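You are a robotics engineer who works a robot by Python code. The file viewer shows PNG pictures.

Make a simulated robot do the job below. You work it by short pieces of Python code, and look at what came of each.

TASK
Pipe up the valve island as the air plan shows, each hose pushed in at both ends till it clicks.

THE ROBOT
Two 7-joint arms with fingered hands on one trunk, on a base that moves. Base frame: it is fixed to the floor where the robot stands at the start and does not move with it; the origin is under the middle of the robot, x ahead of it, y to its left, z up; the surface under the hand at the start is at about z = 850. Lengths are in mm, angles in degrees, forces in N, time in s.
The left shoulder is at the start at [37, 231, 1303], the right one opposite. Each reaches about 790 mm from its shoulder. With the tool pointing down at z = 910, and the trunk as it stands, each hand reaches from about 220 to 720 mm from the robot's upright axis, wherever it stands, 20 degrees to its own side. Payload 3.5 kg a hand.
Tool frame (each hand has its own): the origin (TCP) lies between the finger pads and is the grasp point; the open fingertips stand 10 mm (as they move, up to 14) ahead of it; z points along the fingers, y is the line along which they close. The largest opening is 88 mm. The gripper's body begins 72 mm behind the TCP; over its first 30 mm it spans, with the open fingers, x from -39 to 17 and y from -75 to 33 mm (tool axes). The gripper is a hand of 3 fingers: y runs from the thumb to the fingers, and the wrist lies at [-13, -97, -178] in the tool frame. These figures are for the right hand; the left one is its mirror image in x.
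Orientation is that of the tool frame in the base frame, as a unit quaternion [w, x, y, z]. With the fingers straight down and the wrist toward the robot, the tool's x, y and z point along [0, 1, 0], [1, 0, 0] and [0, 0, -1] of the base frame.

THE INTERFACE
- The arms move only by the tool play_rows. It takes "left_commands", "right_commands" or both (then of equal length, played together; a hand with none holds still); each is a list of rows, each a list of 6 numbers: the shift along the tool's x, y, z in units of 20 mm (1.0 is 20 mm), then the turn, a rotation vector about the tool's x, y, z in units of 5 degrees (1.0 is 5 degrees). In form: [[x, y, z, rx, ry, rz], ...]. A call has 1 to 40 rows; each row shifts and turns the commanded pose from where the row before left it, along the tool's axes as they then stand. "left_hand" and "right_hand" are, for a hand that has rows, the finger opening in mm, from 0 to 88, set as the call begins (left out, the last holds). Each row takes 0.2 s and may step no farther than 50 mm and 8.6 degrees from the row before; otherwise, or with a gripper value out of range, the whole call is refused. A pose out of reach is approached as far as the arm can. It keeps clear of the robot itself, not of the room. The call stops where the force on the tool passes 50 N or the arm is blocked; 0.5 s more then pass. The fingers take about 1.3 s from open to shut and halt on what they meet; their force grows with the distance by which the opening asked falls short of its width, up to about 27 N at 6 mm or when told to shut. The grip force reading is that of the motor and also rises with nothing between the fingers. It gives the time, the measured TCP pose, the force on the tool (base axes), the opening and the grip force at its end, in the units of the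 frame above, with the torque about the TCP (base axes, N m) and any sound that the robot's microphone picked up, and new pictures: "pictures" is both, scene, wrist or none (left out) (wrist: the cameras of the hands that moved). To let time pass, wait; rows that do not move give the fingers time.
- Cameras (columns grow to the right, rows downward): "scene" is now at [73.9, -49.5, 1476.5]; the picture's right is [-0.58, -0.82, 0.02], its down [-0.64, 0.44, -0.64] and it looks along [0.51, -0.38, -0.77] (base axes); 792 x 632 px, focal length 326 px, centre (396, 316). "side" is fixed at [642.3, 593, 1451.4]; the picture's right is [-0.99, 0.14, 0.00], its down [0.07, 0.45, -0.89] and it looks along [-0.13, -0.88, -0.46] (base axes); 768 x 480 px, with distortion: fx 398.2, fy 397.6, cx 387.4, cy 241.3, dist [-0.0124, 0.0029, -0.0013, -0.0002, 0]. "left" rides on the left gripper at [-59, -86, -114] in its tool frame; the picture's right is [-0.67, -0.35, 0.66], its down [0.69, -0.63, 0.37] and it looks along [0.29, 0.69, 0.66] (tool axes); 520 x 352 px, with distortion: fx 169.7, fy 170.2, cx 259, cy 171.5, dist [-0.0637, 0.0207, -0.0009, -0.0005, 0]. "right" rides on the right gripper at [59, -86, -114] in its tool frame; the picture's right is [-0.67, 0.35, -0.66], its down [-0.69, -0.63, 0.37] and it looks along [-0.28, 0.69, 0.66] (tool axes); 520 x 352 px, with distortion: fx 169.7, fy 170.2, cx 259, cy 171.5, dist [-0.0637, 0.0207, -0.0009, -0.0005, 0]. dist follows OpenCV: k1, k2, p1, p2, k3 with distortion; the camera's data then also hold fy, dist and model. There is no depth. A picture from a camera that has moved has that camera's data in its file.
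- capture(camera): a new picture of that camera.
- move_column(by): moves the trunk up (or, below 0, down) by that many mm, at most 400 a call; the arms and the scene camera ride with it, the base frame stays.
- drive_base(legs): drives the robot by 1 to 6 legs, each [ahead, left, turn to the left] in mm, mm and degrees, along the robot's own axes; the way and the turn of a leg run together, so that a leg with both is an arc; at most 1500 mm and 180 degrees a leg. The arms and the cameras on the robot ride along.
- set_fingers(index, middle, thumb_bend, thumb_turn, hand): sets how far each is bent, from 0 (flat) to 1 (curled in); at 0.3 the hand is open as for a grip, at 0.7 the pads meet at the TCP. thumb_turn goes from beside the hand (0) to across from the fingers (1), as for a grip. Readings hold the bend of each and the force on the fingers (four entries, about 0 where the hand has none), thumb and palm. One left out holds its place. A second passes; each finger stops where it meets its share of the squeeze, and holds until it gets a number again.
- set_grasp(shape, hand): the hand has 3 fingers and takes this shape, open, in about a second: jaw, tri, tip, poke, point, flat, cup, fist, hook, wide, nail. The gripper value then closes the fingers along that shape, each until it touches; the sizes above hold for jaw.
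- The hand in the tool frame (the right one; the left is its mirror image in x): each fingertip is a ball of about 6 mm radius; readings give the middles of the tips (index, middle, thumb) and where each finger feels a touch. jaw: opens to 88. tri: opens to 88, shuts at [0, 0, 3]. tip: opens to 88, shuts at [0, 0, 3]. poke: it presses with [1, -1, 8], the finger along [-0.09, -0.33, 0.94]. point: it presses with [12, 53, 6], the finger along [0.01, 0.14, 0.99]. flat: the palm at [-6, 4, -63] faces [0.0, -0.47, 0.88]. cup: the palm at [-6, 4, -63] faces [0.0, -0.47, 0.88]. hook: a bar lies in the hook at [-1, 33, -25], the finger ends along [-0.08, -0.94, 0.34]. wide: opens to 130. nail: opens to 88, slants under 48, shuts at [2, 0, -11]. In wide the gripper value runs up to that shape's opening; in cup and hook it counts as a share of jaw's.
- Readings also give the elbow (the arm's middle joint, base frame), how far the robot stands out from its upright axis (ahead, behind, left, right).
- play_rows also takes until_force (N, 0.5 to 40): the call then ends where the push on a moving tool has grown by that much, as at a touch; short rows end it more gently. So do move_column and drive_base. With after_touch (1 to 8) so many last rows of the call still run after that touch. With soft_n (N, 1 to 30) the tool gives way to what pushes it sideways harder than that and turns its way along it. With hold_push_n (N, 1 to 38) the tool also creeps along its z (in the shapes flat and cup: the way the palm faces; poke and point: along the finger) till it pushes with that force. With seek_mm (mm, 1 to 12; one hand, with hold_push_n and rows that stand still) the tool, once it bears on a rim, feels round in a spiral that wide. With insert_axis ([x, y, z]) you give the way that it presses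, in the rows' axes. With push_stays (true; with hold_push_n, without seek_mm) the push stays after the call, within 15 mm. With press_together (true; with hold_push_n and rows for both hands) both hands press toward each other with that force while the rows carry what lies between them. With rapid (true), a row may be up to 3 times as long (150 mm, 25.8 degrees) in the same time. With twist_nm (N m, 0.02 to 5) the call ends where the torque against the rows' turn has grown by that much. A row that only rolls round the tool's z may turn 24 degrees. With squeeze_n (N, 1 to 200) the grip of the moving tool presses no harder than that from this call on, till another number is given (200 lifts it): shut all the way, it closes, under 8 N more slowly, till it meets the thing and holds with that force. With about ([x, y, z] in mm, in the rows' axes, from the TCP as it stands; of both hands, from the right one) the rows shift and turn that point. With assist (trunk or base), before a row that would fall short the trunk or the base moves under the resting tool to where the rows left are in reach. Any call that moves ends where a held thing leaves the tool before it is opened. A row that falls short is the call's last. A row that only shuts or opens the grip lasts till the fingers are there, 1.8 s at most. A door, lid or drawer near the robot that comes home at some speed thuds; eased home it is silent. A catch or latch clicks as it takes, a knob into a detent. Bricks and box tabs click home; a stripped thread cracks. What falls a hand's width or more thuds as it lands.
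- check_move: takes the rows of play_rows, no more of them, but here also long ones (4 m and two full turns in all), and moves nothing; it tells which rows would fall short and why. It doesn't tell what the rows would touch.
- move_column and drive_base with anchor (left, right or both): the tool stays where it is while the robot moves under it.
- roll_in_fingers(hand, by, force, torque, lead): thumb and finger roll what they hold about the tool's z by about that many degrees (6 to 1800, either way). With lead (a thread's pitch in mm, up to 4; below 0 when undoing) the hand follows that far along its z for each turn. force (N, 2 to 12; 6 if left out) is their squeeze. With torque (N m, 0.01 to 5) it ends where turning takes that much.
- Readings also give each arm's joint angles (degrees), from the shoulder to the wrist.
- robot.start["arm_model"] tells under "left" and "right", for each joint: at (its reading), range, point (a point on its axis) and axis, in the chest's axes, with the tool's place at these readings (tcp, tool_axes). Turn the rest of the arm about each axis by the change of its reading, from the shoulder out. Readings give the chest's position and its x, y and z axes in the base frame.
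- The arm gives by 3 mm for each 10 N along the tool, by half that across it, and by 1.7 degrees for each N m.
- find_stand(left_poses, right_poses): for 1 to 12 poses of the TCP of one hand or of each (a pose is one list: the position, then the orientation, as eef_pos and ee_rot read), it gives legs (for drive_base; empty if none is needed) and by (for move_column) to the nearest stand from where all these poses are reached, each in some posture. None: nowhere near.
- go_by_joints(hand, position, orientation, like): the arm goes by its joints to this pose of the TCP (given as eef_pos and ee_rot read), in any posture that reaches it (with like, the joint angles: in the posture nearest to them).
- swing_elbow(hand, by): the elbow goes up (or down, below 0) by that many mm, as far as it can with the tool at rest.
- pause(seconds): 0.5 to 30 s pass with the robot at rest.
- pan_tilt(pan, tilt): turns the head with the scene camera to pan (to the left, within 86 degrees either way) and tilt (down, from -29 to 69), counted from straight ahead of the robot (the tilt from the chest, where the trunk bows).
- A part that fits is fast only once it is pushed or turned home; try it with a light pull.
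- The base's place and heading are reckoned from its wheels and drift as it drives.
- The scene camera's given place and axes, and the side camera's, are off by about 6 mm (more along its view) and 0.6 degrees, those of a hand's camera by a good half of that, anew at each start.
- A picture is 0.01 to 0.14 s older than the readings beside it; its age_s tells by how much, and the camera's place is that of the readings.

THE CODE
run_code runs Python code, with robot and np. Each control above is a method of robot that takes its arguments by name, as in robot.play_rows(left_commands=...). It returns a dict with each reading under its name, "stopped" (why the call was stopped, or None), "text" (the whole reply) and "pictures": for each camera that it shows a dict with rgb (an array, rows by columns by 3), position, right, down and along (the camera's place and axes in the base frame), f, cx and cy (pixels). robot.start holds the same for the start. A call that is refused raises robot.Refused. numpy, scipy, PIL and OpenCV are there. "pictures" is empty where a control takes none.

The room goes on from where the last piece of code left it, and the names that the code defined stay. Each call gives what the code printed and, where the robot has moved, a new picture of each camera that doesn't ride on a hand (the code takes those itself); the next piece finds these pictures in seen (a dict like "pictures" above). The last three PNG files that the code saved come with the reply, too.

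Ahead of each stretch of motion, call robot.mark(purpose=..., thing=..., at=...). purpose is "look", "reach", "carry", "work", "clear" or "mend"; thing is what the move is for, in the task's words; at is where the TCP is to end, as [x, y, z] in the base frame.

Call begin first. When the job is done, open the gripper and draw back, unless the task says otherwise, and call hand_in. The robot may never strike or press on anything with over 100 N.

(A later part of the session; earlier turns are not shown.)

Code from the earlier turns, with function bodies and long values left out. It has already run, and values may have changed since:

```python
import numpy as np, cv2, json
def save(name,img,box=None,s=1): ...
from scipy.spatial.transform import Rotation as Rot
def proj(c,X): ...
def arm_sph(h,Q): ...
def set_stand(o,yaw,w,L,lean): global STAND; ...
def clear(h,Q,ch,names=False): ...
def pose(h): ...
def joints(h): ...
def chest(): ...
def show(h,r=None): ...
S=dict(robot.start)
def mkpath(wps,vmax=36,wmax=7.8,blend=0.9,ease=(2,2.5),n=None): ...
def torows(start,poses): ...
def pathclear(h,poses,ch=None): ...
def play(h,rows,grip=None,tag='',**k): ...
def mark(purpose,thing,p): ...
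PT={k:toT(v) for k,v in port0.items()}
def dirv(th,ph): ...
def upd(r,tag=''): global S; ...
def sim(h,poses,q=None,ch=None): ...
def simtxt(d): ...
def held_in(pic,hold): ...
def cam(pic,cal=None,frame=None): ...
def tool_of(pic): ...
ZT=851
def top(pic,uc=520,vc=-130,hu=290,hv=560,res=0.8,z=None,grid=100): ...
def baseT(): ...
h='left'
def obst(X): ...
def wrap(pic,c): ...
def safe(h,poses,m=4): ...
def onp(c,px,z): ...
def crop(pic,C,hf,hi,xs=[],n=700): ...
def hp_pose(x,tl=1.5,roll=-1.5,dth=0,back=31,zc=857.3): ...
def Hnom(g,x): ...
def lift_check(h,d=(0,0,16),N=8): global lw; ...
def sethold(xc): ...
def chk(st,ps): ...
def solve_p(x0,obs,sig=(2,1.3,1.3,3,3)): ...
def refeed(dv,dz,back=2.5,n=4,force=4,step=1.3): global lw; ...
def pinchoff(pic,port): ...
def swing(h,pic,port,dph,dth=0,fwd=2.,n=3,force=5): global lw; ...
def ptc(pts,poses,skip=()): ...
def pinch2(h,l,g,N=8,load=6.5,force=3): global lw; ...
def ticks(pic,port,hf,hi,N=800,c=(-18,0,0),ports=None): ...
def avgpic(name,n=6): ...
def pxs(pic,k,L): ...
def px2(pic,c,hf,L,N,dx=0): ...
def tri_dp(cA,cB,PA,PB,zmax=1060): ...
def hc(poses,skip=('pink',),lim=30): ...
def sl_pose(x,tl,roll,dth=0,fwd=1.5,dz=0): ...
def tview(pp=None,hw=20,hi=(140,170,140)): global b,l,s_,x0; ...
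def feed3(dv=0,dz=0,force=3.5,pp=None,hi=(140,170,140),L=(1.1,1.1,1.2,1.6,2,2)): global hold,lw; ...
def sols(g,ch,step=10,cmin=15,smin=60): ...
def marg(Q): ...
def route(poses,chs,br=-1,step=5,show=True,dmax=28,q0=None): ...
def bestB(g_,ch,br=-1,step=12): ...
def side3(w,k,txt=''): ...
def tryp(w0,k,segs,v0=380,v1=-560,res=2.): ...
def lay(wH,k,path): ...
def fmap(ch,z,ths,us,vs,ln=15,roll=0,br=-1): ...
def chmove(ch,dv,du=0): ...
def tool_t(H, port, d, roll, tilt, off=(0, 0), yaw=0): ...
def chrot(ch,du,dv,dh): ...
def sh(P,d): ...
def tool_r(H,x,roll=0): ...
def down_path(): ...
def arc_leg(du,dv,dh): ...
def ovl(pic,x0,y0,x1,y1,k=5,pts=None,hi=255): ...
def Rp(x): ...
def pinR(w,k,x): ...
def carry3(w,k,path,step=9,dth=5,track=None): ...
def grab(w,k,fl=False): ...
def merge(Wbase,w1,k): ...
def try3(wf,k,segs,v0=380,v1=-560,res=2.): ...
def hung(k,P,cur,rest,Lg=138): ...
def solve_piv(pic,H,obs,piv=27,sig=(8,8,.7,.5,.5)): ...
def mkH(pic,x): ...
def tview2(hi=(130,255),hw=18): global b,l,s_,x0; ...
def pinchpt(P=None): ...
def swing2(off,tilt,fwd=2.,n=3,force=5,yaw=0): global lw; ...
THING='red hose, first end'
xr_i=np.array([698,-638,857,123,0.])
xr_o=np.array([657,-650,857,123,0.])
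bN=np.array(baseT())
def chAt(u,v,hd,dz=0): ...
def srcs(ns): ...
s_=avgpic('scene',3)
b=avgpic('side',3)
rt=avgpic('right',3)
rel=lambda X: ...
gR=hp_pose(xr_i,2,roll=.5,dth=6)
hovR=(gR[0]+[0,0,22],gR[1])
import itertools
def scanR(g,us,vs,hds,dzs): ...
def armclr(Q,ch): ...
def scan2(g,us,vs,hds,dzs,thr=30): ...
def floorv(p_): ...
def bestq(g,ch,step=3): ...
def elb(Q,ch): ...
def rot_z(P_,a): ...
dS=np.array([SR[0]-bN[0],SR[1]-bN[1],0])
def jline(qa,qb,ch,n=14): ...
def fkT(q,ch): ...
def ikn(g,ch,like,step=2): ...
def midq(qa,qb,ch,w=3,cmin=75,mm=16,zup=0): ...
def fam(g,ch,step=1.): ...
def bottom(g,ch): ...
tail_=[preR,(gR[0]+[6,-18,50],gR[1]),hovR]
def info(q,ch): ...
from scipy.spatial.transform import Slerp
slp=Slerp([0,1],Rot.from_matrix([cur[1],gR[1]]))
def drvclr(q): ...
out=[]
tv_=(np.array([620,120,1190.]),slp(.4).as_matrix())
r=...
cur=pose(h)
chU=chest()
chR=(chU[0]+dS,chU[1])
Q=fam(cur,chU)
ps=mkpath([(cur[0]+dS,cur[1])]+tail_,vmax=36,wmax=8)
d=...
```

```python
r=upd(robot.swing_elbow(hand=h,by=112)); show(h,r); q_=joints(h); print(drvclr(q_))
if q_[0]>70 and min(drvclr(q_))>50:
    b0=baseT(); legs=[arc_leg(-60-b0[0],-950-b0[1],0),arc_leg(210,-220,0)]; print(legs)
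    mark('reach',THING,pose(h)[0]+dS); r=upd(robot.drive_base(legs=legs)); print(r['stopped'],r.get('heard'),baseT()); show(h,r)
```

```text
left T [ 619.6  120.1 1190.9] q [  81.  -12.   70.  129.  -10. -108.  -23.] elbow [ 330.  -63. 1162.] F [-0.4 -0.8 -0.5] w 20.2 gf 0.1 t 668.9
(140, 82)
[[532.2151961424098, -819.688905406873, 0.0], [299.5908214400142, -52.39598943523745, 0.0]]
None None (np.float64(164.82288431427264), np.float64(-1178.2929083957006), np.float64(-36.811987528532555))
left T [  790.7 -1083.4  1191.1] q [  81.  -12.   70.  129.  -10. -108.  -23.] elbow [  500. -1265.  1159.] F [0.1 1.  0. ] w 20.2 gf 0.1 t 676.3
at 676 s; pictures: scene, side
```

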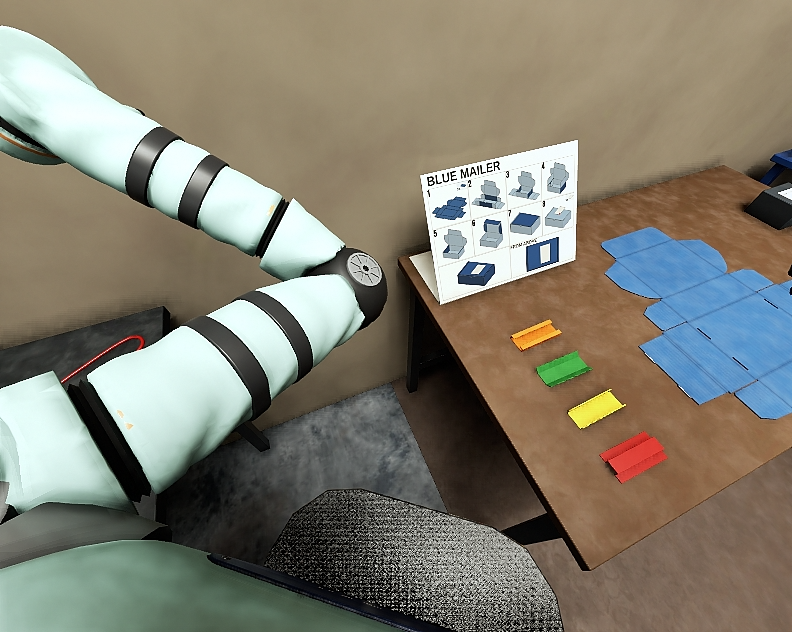

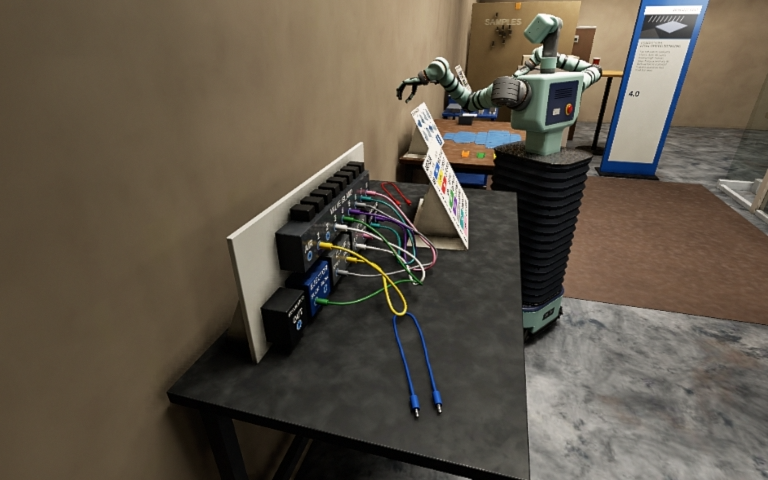

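```python
def avgraw(name,n=4):
    ps=[robot.capture(camera=name)['pictures'][name] for _ in range(n)]
    p=dict(ps[-1]); p['rgb']=np.mean([q['rgb'].astype(float) for q in ps],0).astype(np.uint8); return wrap(p,name)
s_old,rt_old,b_old=s_,rt,b
l=avgraw('left'); b=avgraw('side'); s_=avgraw('scene',2); rt=avgraw('right',2)
o=STAND['o']; PC=[o+STAND['R']@STAND['Rp']@[0,y,zz] for y in (0,-STAND['w']) for zz in (0,STAND['L'])]+[o+STAND['R']@[192,y,0] for y in (0,-STAND['w'])]
TC=[[238,-905,ZT],[893,-905,ZT],[770,-445,1142],[770,-445,ZT],[770,282,1142]]
def dots(pic,pts,k=3,hi=200,box=None):
    c=cam(pic); im=cv2.resize(np.clip(c['rgb'].astype(float)*255/hi,0,255).astype(np.uint8),None,fx=k,fy=k,interpolation=cv2.INTER_CUBIC)
    for P_ in pts:
        P_=np.array(P_,float)
        if (P_-c['position'])@c['along']>20:
            q=(proj(c,P_)[0]+.5)*k
            if np.abs(q).max()<1e4: cv2.circle(im,tuple(int(round(a)) for a in q),3,(255,255,0),-1)
    return im if box is None else im[box[1]*k:box[3]*k,box[0]*k:box[2]*k]
save('a.png',dots(l,PC+TC+[xr_i[:3],xr_o[:3]]))
Xs=arm_sph(h,joints(h)[None])[0][0]@chest()[1].T+chest()[0]
save('b.png',dots(b,list(Xs)+PC+TC+[xr_i[:3],xr_o[:3]],k=5,hi=230,box=(340,30,600,270)))
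save('c.png',dots(s_,PC+TC+[xr_i[:3],xr_o[:3]],k=4,hi=230,box=(0,250,300,480)))
```

```text
at 676 s; pictures: a.png, b.png, c.png
```

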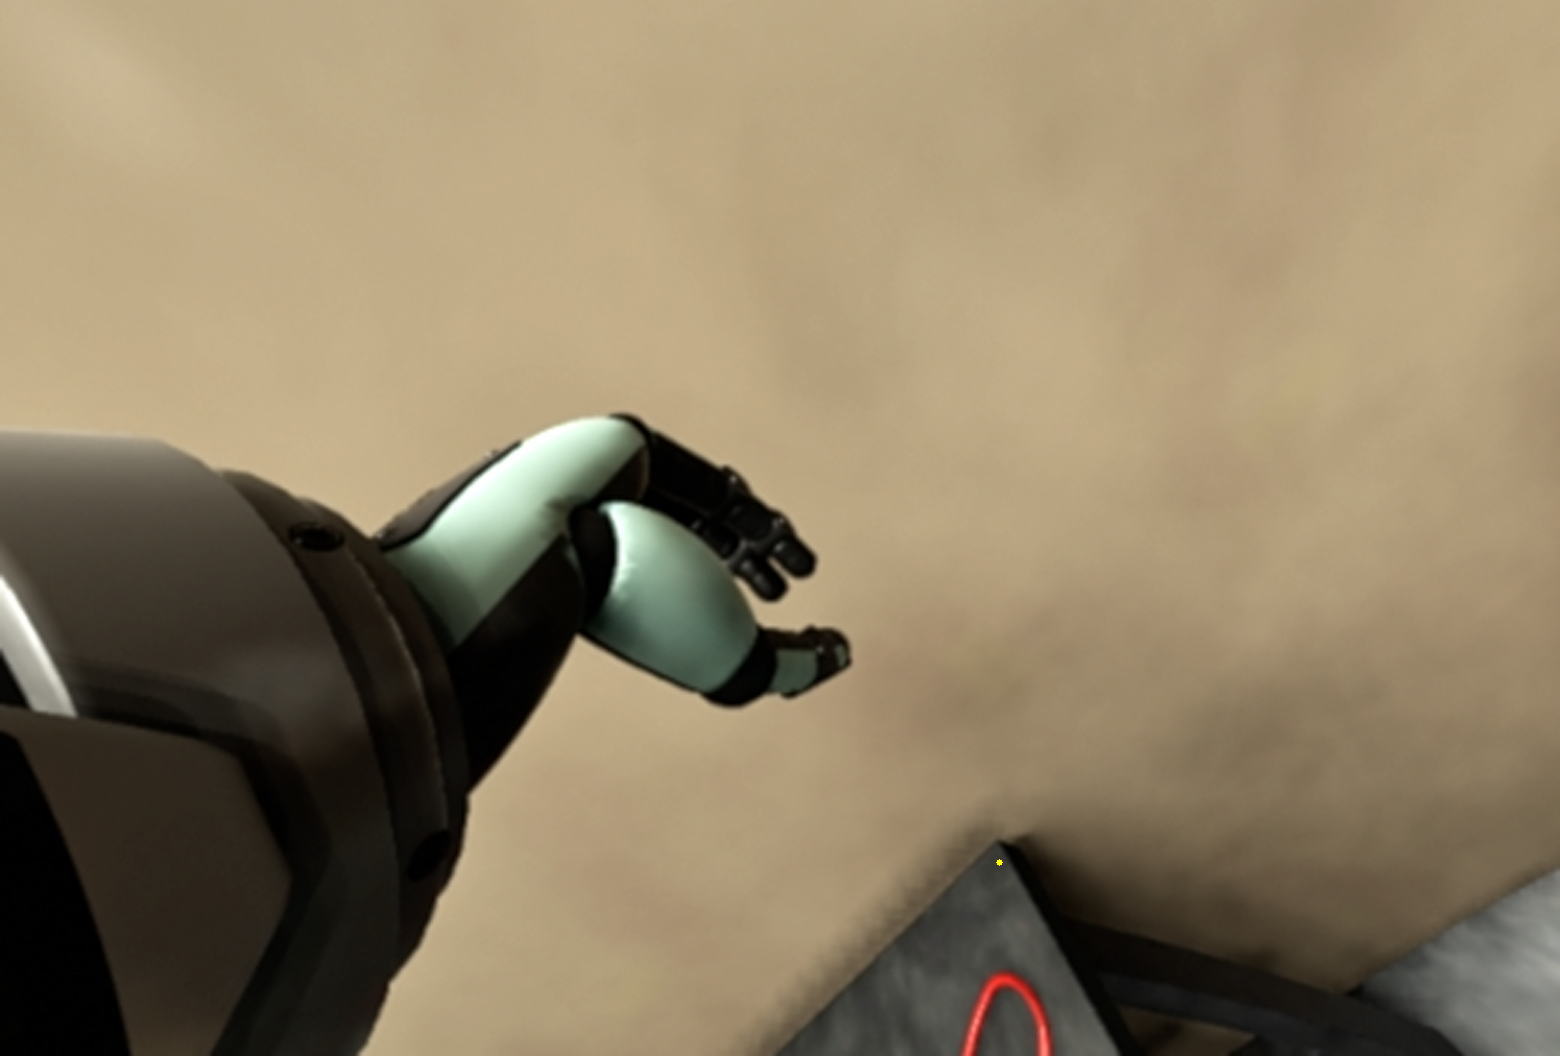

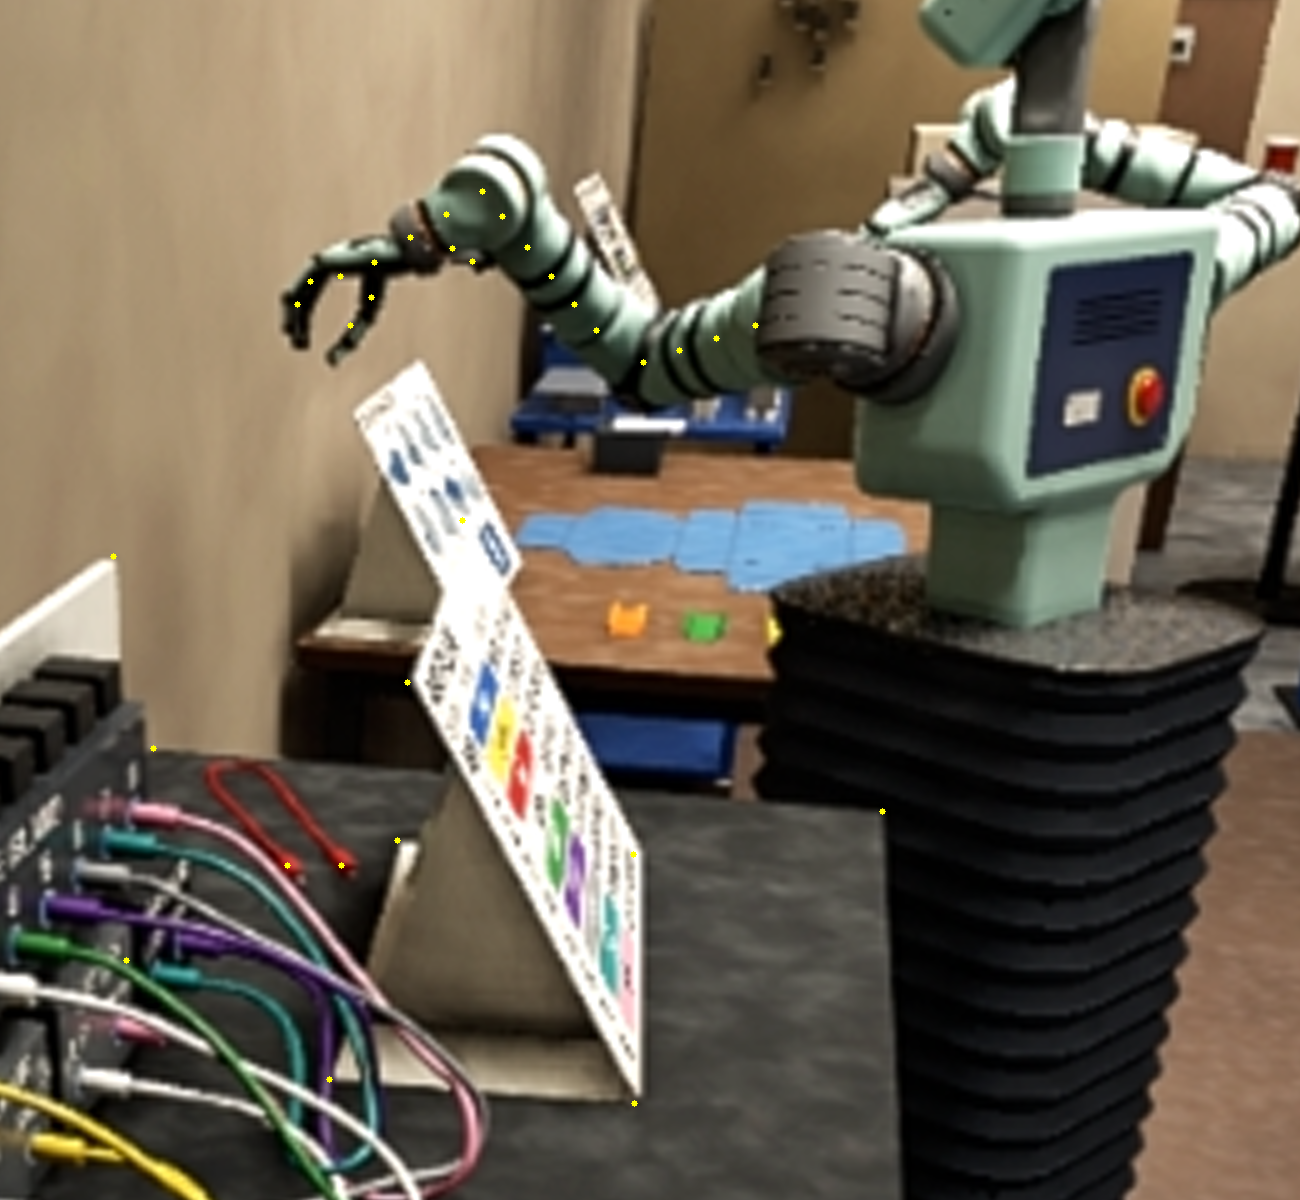

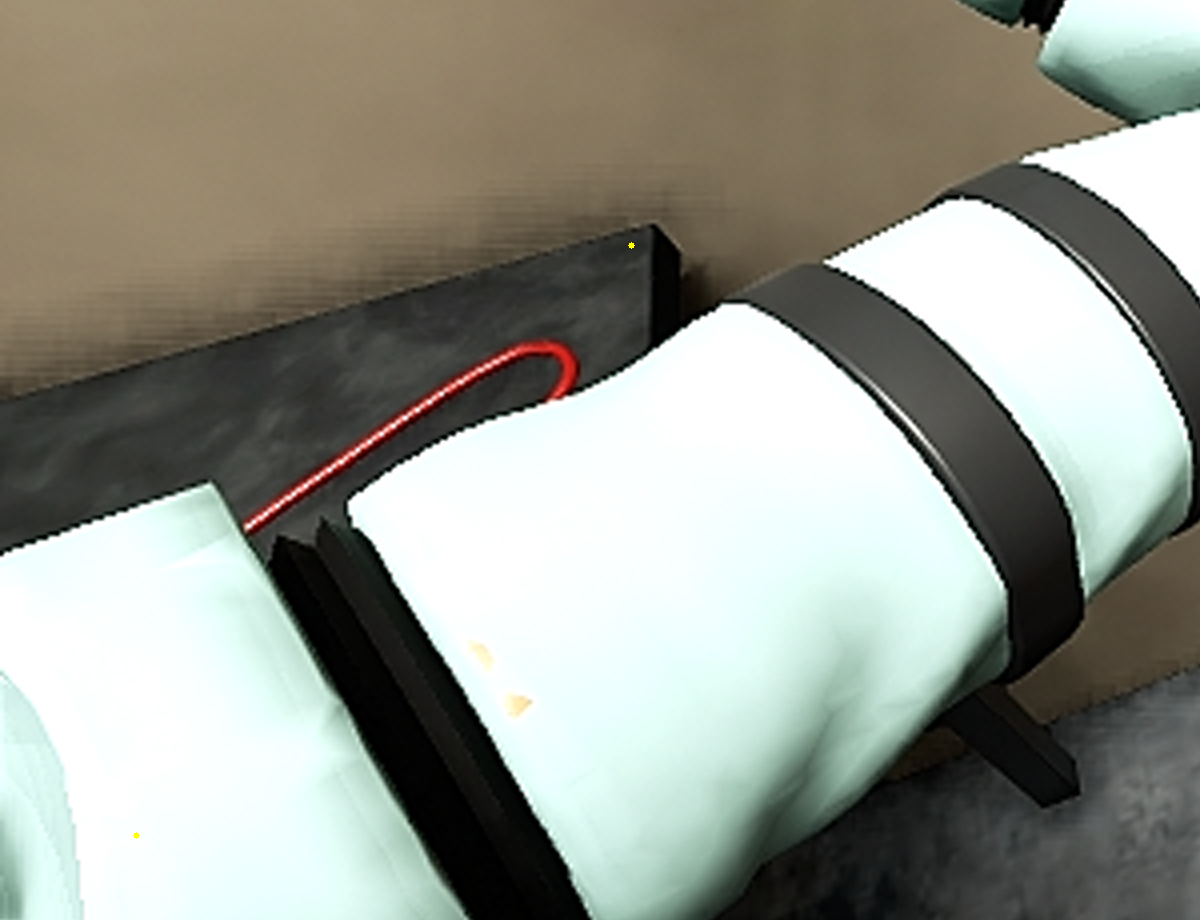

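```python
print('corner scene',onp(cam(s_),(653/4-.5,250+224/4-.5),ZT).round(),'left',onp(cam(l),(1000/3-.5,840/3-.5),ZT).round())
print('apex scene',onp(cam(s_),(560/4-.5,250+348/4-.5),854).round(),'left',onp(cam(l),(1005/3-.5,979/3-.5),854).round(),'side',onp(cam(b),(340+238/5-.5,30+765/5-.5),854).round())
cur=pose(h); chR=chest(); preR=(gR[0]+[20,-115,105],gR[1])
ps=mkpath([cur,preR],vmax=36,wmax=8); d=sim(h,ps); A=armclr(d['Q'],chR); print(simtxt(d),np.min([A[k][:,:8].min(1) for k in A],0).round())
d2=sim(h,mkpath([preR,(gR[0]+[6,-18,50],gR[1]),hovR]),q=d['Q'][-1]); print(simtxt(d2),info(d2['Q'][-1],chR))
if safe(h,ps,m=40):
    mark('reach',THING,preR[0]); r=play(h,torows(cur,ps),rapid=True); l=avgraw('left'); b=avgraw('side'); s_=avgraw('scene',2)
    save('a.png',dots(l,PC+TC+[xr_i[:3],xr_o[:3]]+[PT[k] for k in PT]))
```

```text
corner scene [ 905. -916.  851.] left [ 904. -916.  851.]
apex scene [ 827. -874.  854.] left [ 831. -864.  854.] side [ 801. -870.  854.]
err 0.000 arm 107(row 12) hand 80 self 143 limit 11 q4min 112 q6min 94 dq 4 end [57, 16, 103, 113, -9, -95, -10] [260. 258. 256. 253. 249. 245. 241. 236. 218. 193. 169. 155. 150.]
err 0.000 arm 23(row 6) hand 14 self 172 limit 32 q4min 91 q6min 85 dq 4 end [39, 28, 113, 92, 3, -86, -16] (51, 'plan', 7)
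  clear (80, 'plan', 0) wrist 477.4 
left T [ 737.9 -775.3  964.1] q [  43.   15.   92.  112.    3. -105.    7.] elbow [  545. -1061.  1015.] F [-1.  -0.2 -0.1] w 20.2 gf 0.0 t 679.9
   {"left joints allow a turn about the tool's z of": [220.0, -140.0]}
at 680 s; pictures: scene, side, a.png
```

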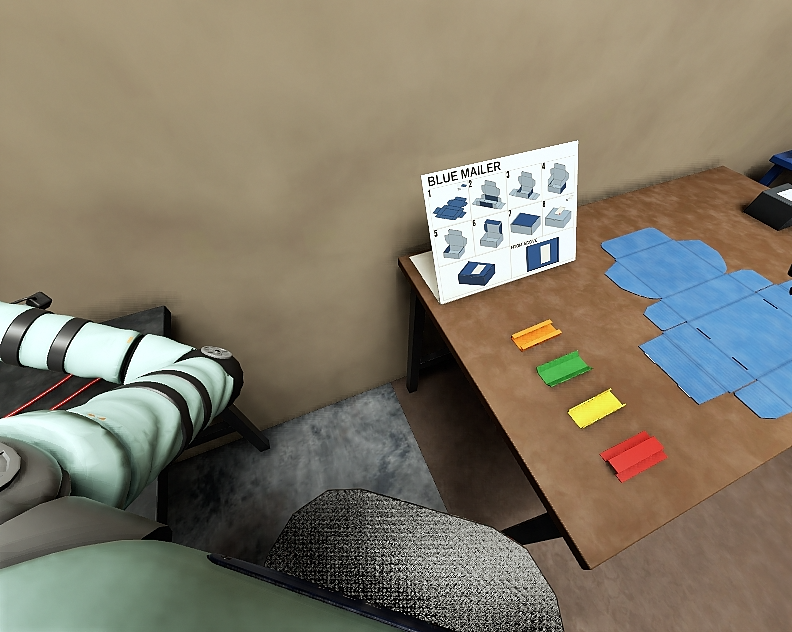

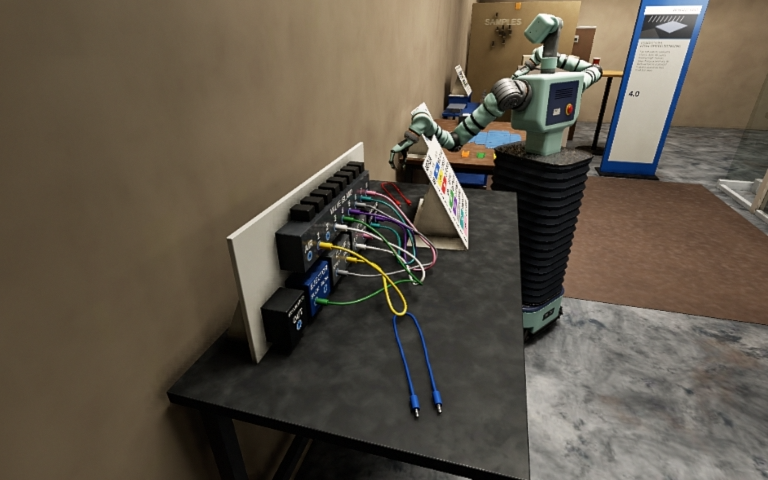

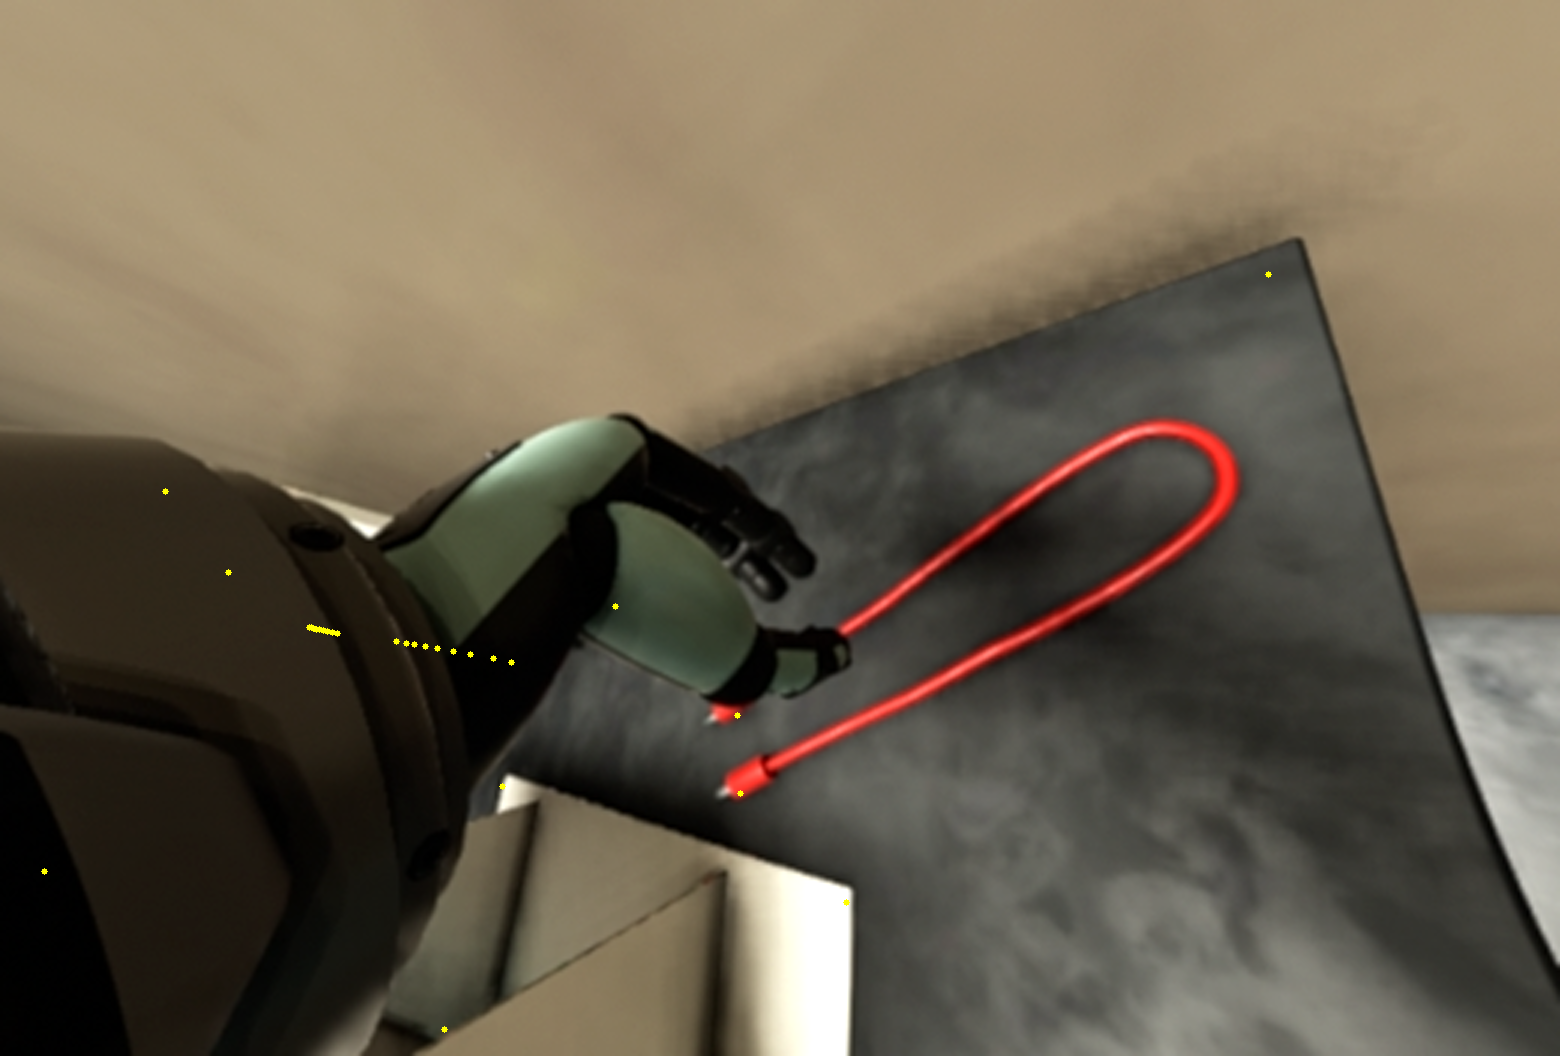

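```python
c=cam(l); f3=lambda x,y:(x/3-.5,y/3-.5)
print('base corner R',onp(c,f3(852,887),855).round(1),PC[5].round(1),'L',onp(c,f3(507,775),855).round(1),PC[4].round(1))
print('table corner',onp(c,f3(1300,238),ZT).round(1),'edge',onp(c,f3(1545,985),ZT).round(1),onp(c,f3(720,445),ZT).round(1))
save('a.png',top(l,uc=720,vc=-740,hu=200,hv=220,res=.45,z=856,grid=50))
```

```text
base corner R [ 633.7 -729.6  855. ] [ 626.1 -725.4  853. ] L [ 599.1 -310.3  855. ] [ 586.7 -300.3  853. ]
table corner [ 904.6 -916.   851. ] edge [ 673.5 -913.5  851. ] [ 906.4 -559.8  851. ]
at 680 s; pictures: a.png
```

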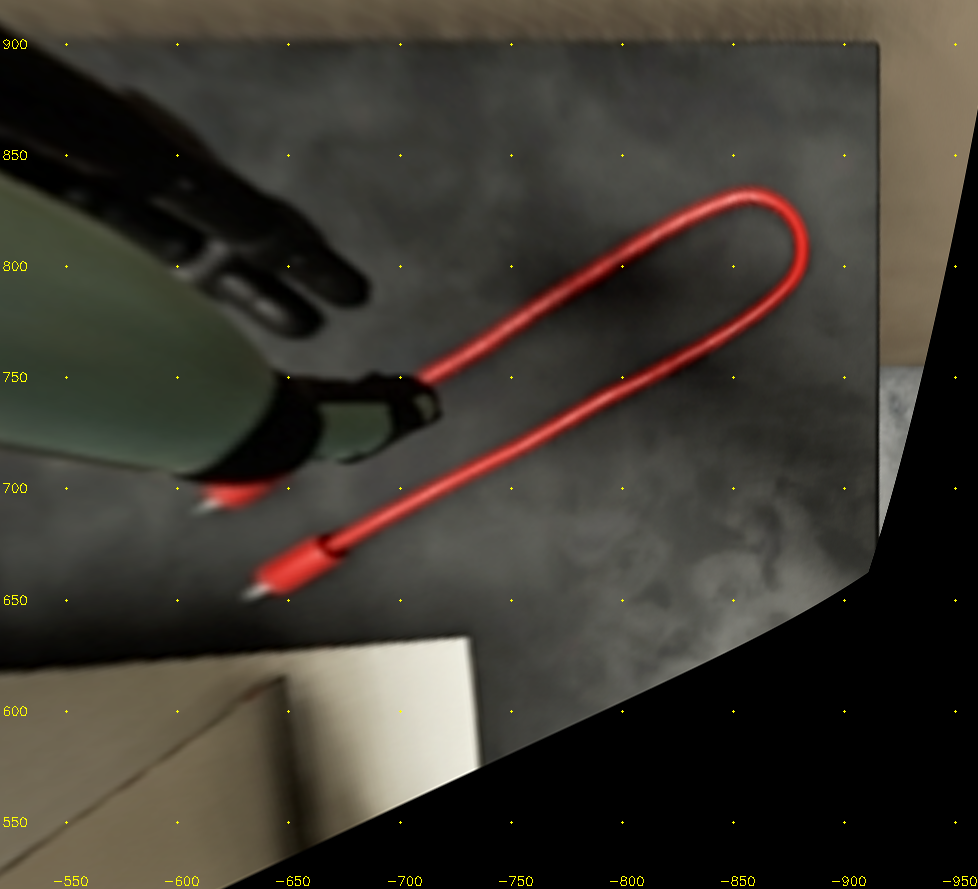

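```python
STAND0=STAND['o'].copy(); STAND['o']=STAND0+[8.5,-5,0]
xr=np.array([703.2,-632.,857.3,120,0]); cur=pose(h); chR=chest()
for tl_,ro_,dt_ in ((2,.5,6),(2,.5,8),(2.5,1.5,9),(3,2,9)):
    g=hp_pose(xr,tl_,roll=ro_,dth=dt_); w_=g[0]+g[1]@[13,-97,-178]; print((tl_,ro_,dt_),w_.round(),[round(float(obst(w_+[0,0,z])['plan'])-49) for z in (0,10,16,22)])
g=hp_pose(xr,2.5,roll=1.5,dth=9); hov=(g[0]+[0,0,17],g[1]); ps=mkpath([cur,(g[0]+[8,-20,36],g[1]),hov],vmax=22,wmax=6,ease=(1.5,2.5))
Q=fam(cur,chR)
for q,e in list(zip(Q,elb(Q,chR)))[::5]:
    if 85<q[2]<120: d=sim(h,ps,q=q); print(q.round().astype(int).tolist(),e.round().astype(int).tolist(),simtxt(d)[10:],info(d['Q'][-1],chR))
print(joints(h),elb(joints(h),chR),[pathclear(h,[p_])[0][0] for p_ in ps])
```

```text
(2, 0.5, 6) [ 640. -708. 1040.] [25, 20, 17, 14]
(2, 0.5, 8) [ 641. -711. 1040.] [26, 21, 18, 15]
(2.5, 1.5, 9) [ 646. -711. 1042.] [29, 24, 21, 18]
(3, 2, 9) [ 648. -712. 1043.] [31, 26, 23, 20]
[38, 14, 88, 113, 8, -109, 14] [531, -1045, 1000] arm 13(row 8) hand 14 self 127 limit 32 q4min 89 q6min 92 dq 3 end [22, 24, 96, 90, 17, -92, 6] (24, 'plan', 7)
[43, 14, 92, 113, 3, -105, 7] [545, -1062, 1015] arm 15(row 8) hand 14 self 134 limit 32 q4min 89 q6min 90 dq 3 end [26, 25, 100, 90, 12, -91, 0] (29, 'plan', 7)
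[48, 15, 96, 113, -2, -101, 0] [558, -1076, 1032] arm 17(row 8) hand 14 self 145 limit 32 q4min 89 q6min 88 dq 3 end [31, 26, 105, 90, 8, -89, -5] (35, 'plan', 7)
[53, 15, 100, 113, -6, -97, -6] [571, -1089, 1051] arm 18(row 8) hand 14 self 159 limit 32 q4min 89 q6min 86 dq 3 end [36, 27, 110, 89, 4, -86, -12] (39, 'plan', 7)
[58, 17, 104, 113, -10, -92, -13] [583, -1099, 1072] arm 19(row 8) hand 14 self 175 limit 32 q4min 89 q6min 83 dq 3 end [40, 29, 114, 89, 0, -84, -18] (42, 'plan', 7)
[63, 18, 108, 113, -14, -88, -19] [595, -1107, 1095] arm 20(row 8) hand 14 self 185 limit 28 q4min 89 q6min 80 dq 3 end [44, 31, 118, 89, -4, -81, -24] (45, 'plan', 7)
[68, 20, 112, 112, -18, -83, -26] [606, -1113, 1120] arm 21(row 8) hand 14 self 195 limit 24 q4min 88 q6min 77 dq 3 end [49, 34, 123, 89, -8, -78, -30] (46, 'plan', 7)
[73, 22, 116, 112, -22, -78, -32] [616, -1115, 1147] arm 21(row 8) hand 14 self 204 limit 20 q4min 88 q6min 74 dq 3 end [53, 37, 127, 89, -12, -74, -36] (47, 'plan', 7)
[  43.1   14.8   92.1  112.5    3.2 -105.4    6.9] [[  546.8 -1059.7  1015.9]] [65, 48, 34, 22, 16, 15, 19, 21, 22]
at 680 s; pictures: none, as the robot has not moved
```

```python
mark('reach',THING,g[0]); r=upd(robot.swing_elbow(hand=h,by=75)); show(h,r)
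cur=pose(h); ps=mkpath([cur,(g[0]+[16,-34,26],g[1]),hov],vmax=22,wmax=6,ease=(1.5,2.5)); d=sim(h,ps); print(simtxt(d),info(d['Q'][-1],chest()),[pathclear(h,[p_])[0][0] for p_ in ps])
if joints(h)[2]>100 and safe(h,ps,m=12):
    r=play(h,torows(cur,ps)); l=avgraw('left'); b=avgraw('side'); print(info(joints(h),chest()))
    tp=np.array(S[h+'_fingertips']); ex=[(g[0]+g[1]@t,6) for t in tp]; c0=xr[:3]-dirv(xr[3],0)*12; HF=(50,50,58)
    Xs=arm_sph(h,joints(h)[None])[0][0]@chest()[1].T+chest()[0]
    save('a.png',np.hstack([crop(l,c0,45,200,[xr],800),cv2.resize(dots(b,list(Xs),k=7,hi=230,box=(370,110,490,230)),(800,800))]))
    save('b.png',top(l,uc=720,vc=-680,hu=100,hv=110,res=.22,z=857.3,grid=25))
```

```text
left T [ 737.3 -776.2  963.4] q [ 61.  18. 107. 113. -12. -90. -17.] elbow [  592. -1101.  1091.] F [ 0.1 -0.5  0.6] w 20.2 gf 0.1 t 681.0
err 0.000 arm 20(row 8) hand 21 self 181 limit 30 q4min 89 q6min 82 dq 3 end [43, 30, 117, 89, -2, -82, -21] (44, 'plan', 7) [64, 49, 37, 30, 26, 25, 24, 22, 22]
  clear (22, 'plan', 0) wrist 356.2 
left T [ 719.8 -656.4  878.1] q [ 42.  31. 116.  89.  -2. -83. -21.] elbow [ 574. -990. 1041.] F [-0.4  0.1  0.7] w 20.2 gf 0.0 t 683.1
   {"left joints allow a turn about the tool's z of": [100.0, -110.0]}
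(41, 'plan', 7)
at 683 s; pictures: scene, side, a.png, b.png
```

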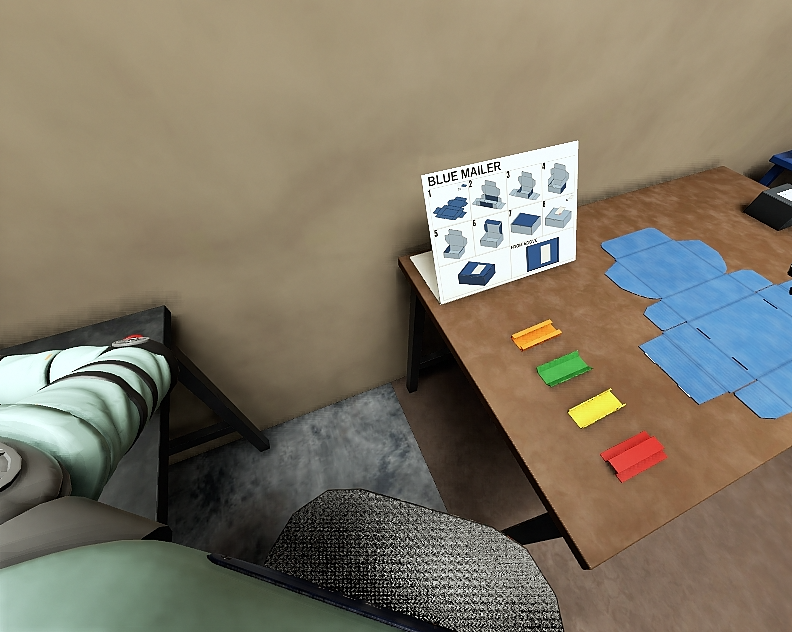

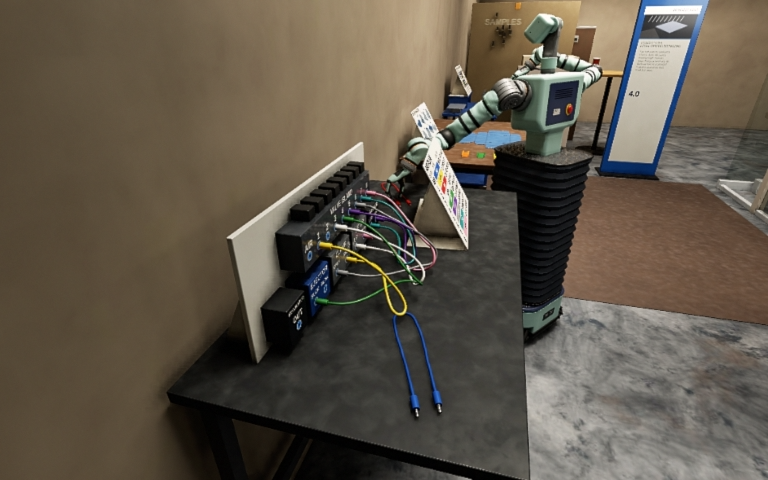

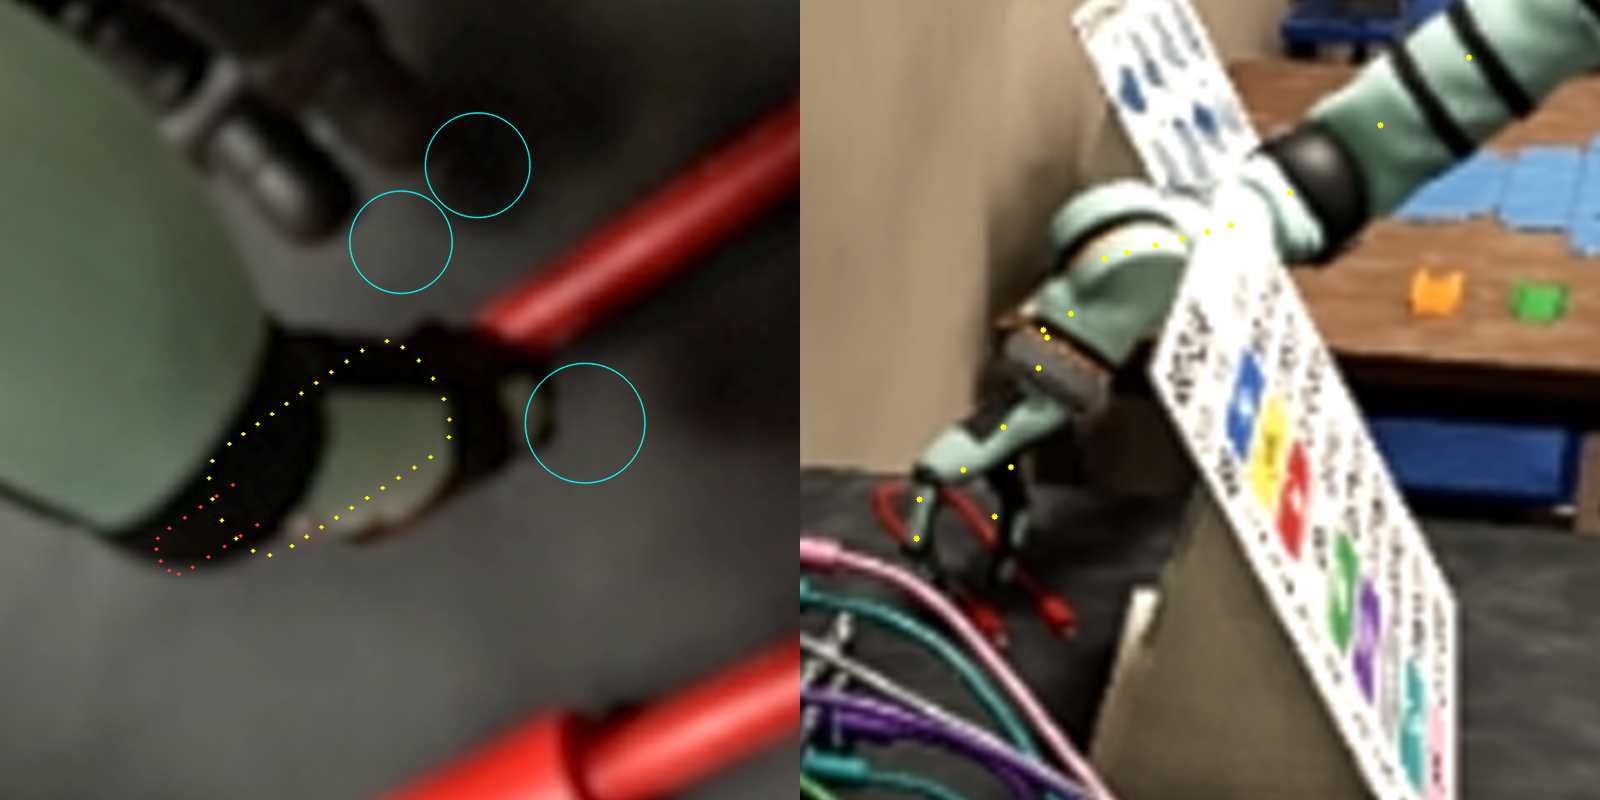

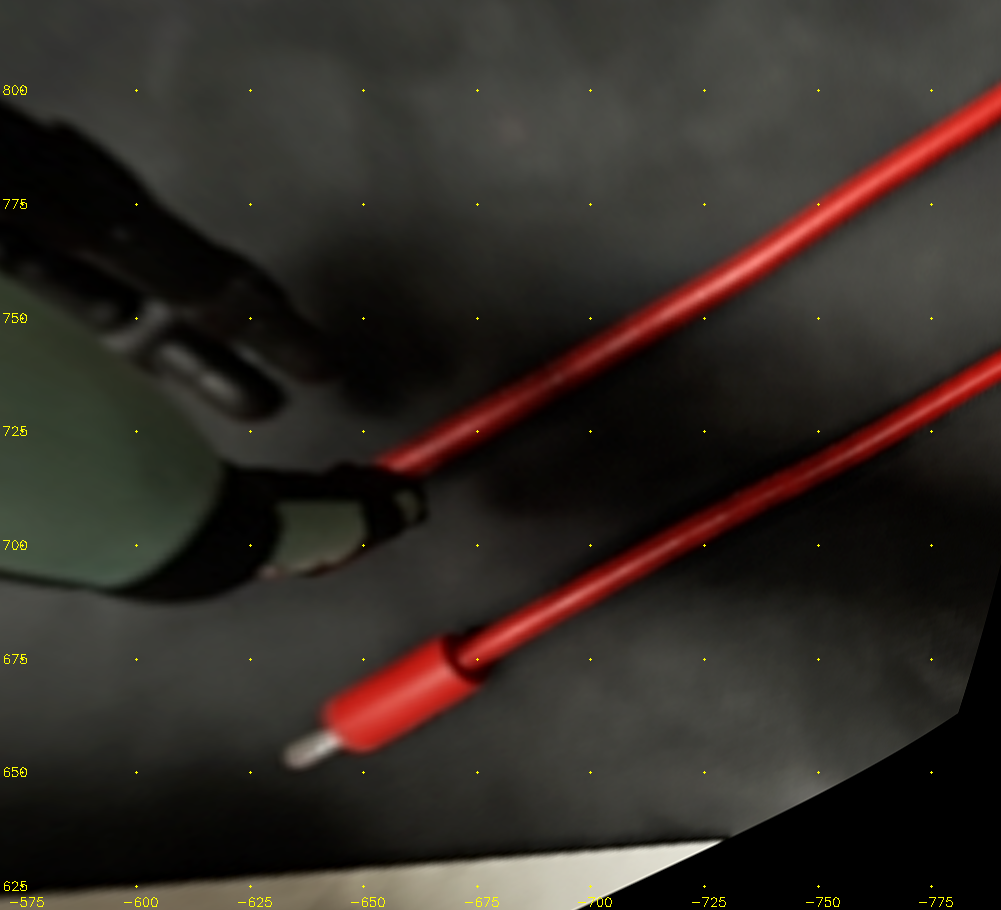

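```python
xr=np.array([705.5,-635.8,857.3,118,0]); g=hp_pose(xr,2.2,roll=1,dth=9); print(g[0].round(1),tool_of(l)[0].round(1),pose(h)[0].round(1),pathclear(h,[(g[0]+[0,0,10],g[1])]))
port='BLOW' if 'BLOW' in PT else [k for k in PT if 'BLOW' in str(k)][0]; print(port,list(PT))
mark('reach',THING,g[0]); okp=pinch2(h,l,g); print(okp,info(joints(h),chest()))
l=avgraw('left'); ex=[]; save('a.png',crop(l,c0,40,200,[xr],800))
```

```text
[ 722.2 -661.7  860.9] [ 721.6 -657.8  877.6] [ 719.8 -656.4  878.1] ((23, 'ssup', 0), (23, 'ssup', 0))
BLOW ['AIR', '1', '2', '3', '4', '5', '6', '7', '8', 'OUT', 'SUCK', 'BLOW', 'OPEN', 'SHUT', 'UP', 'DOWN', 'LEFT', 'RIGHT']
left T [ 721.4 -661.   861.2] q [ 41.  29. 117.  88.   0. -81. -23.] elbow [ 564. -990. 1033.] F [0.4 0.4 0.1] w 22.4 gf 0.0 t 685.7
  STOPPED stopped in row 10 (left hand): the force on the tool changed by as much as was asked; the commanded pose now lies on the row's line, as far along as the tool got
   {"left joints allow a turn about the tool's z of": [100.0, -120.0], 'stopped in row 10 (left hand)': "the force on the tool changed by as much as was asked; the commanded pose now lies on the row's line, as far along as the tool got"}
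  F [0.0, 0.0, 0.0] tips [[-6.1, 16.6, 3.3], [9.2, 16.0, 3.4], [-0.6, -17.2, 2.5]] touch-tip [None, None, None]
  off [-0.8  0.8  0.3]
left T [ 721.8 -660.8  860.7] q [ 41.  29. 117.  87.   0. -81. -23.] elbow [ 564. -990. 1033.] F [0.7 0.7 4.3] w 0.0 gf 0.0 t 686.9
   {'left_mean force': [1.21, 0.16, 3.02], 'left_touch': [[-8.3, 10.1, 10.0], [5.8, 2.8, 11.7], None], 'right_mean force': [-0.33, -0.19, 0.19], "left joints allow a turn about the tool's z of": [90.0, -110.0]}
  F [0.7, 2.6, 0.1] tips [[-4.5, 8.2, 3.6], [8.6, 3.6, 4.4], [-0.7, -9.9, 2.3]] touch-tip [[-3.8, 1.9, 6.4], [-2.8, -0.8, 7.3], None]
  dz -2.1 gap 16.1 tip heights [5.8, 5.6, 7.6] Fz 3.02 bend [0.67, 0.7, 0.7, 1.0]
True (45, 'plan', 7)
at 688 s; pictures: scene, side, a.png
```

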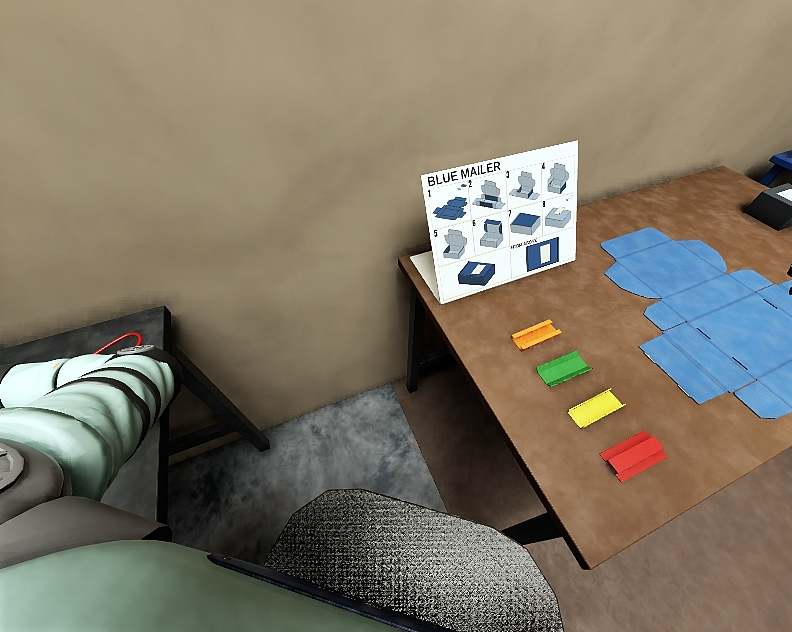

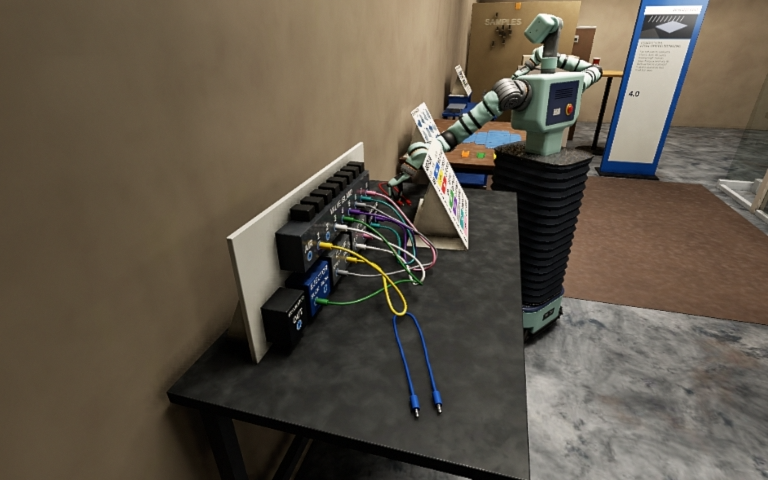

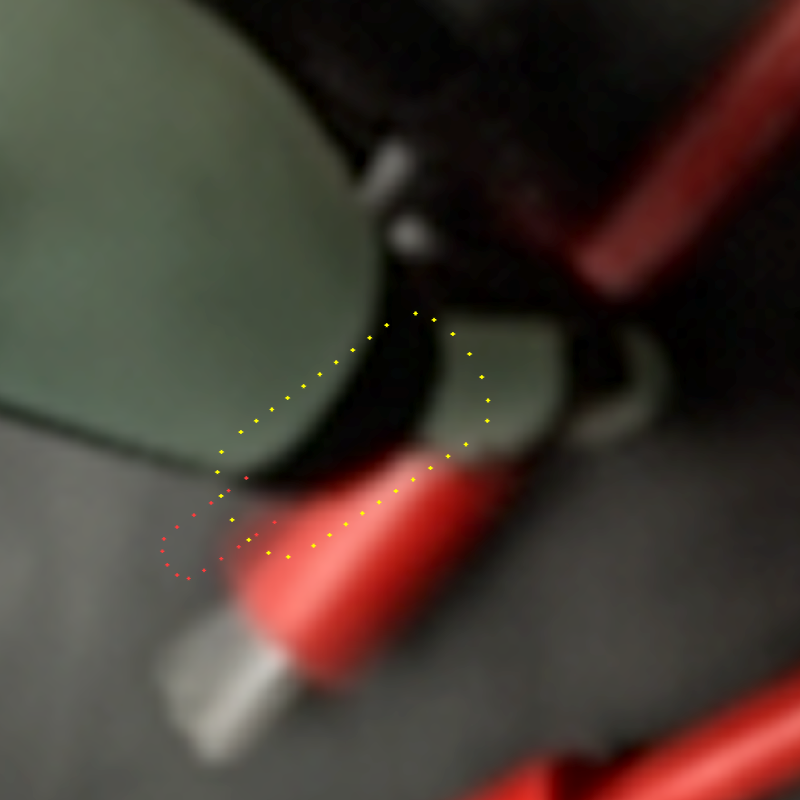

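```python
H=Hnom(pose(h),xr); mark('carry',THING,pose(h)[0]+[6,-9,16]); okp=lift_check(h,(6,-9,16)); l=avgraw('left'); b=avgraw('side'); s_=b
x0=held_in(l,H); print(x0.round(1),H['C'],H['a']); c0=x0[:3]; ex=[]
save('a.png',np.hstack([crop(l,c0,40,200,[x0],800),crop(b,c0,60,160,[x0],800)]))
```

```text
left T [ 726.3 -670.8  875.1] q [ 43.  29. 116.  90.  -1. -83. -22.] elbow [ 575. -999. 1041.] F [0.2 0.5 0.8] w 0.0 gf 8.0 t 688.6
   {"left joints allow a turn about the tool's z of": [100.0, -120.0]}
  F [0.0, 0.0, 0.0] tips [[-5.5, 1.6, 2.6], [8.9, 2.4, 3.6], [0.3, -12.3, 3.6]] touch-tip [None, None, None]
  gap 14.2
[ 703.8 -648.7  870.4  132.2    1.2] [31.5 -5.7  5. ] [ 1.  -0.1  0. ]
at 689 s; pictures: scene, side, a.png
```

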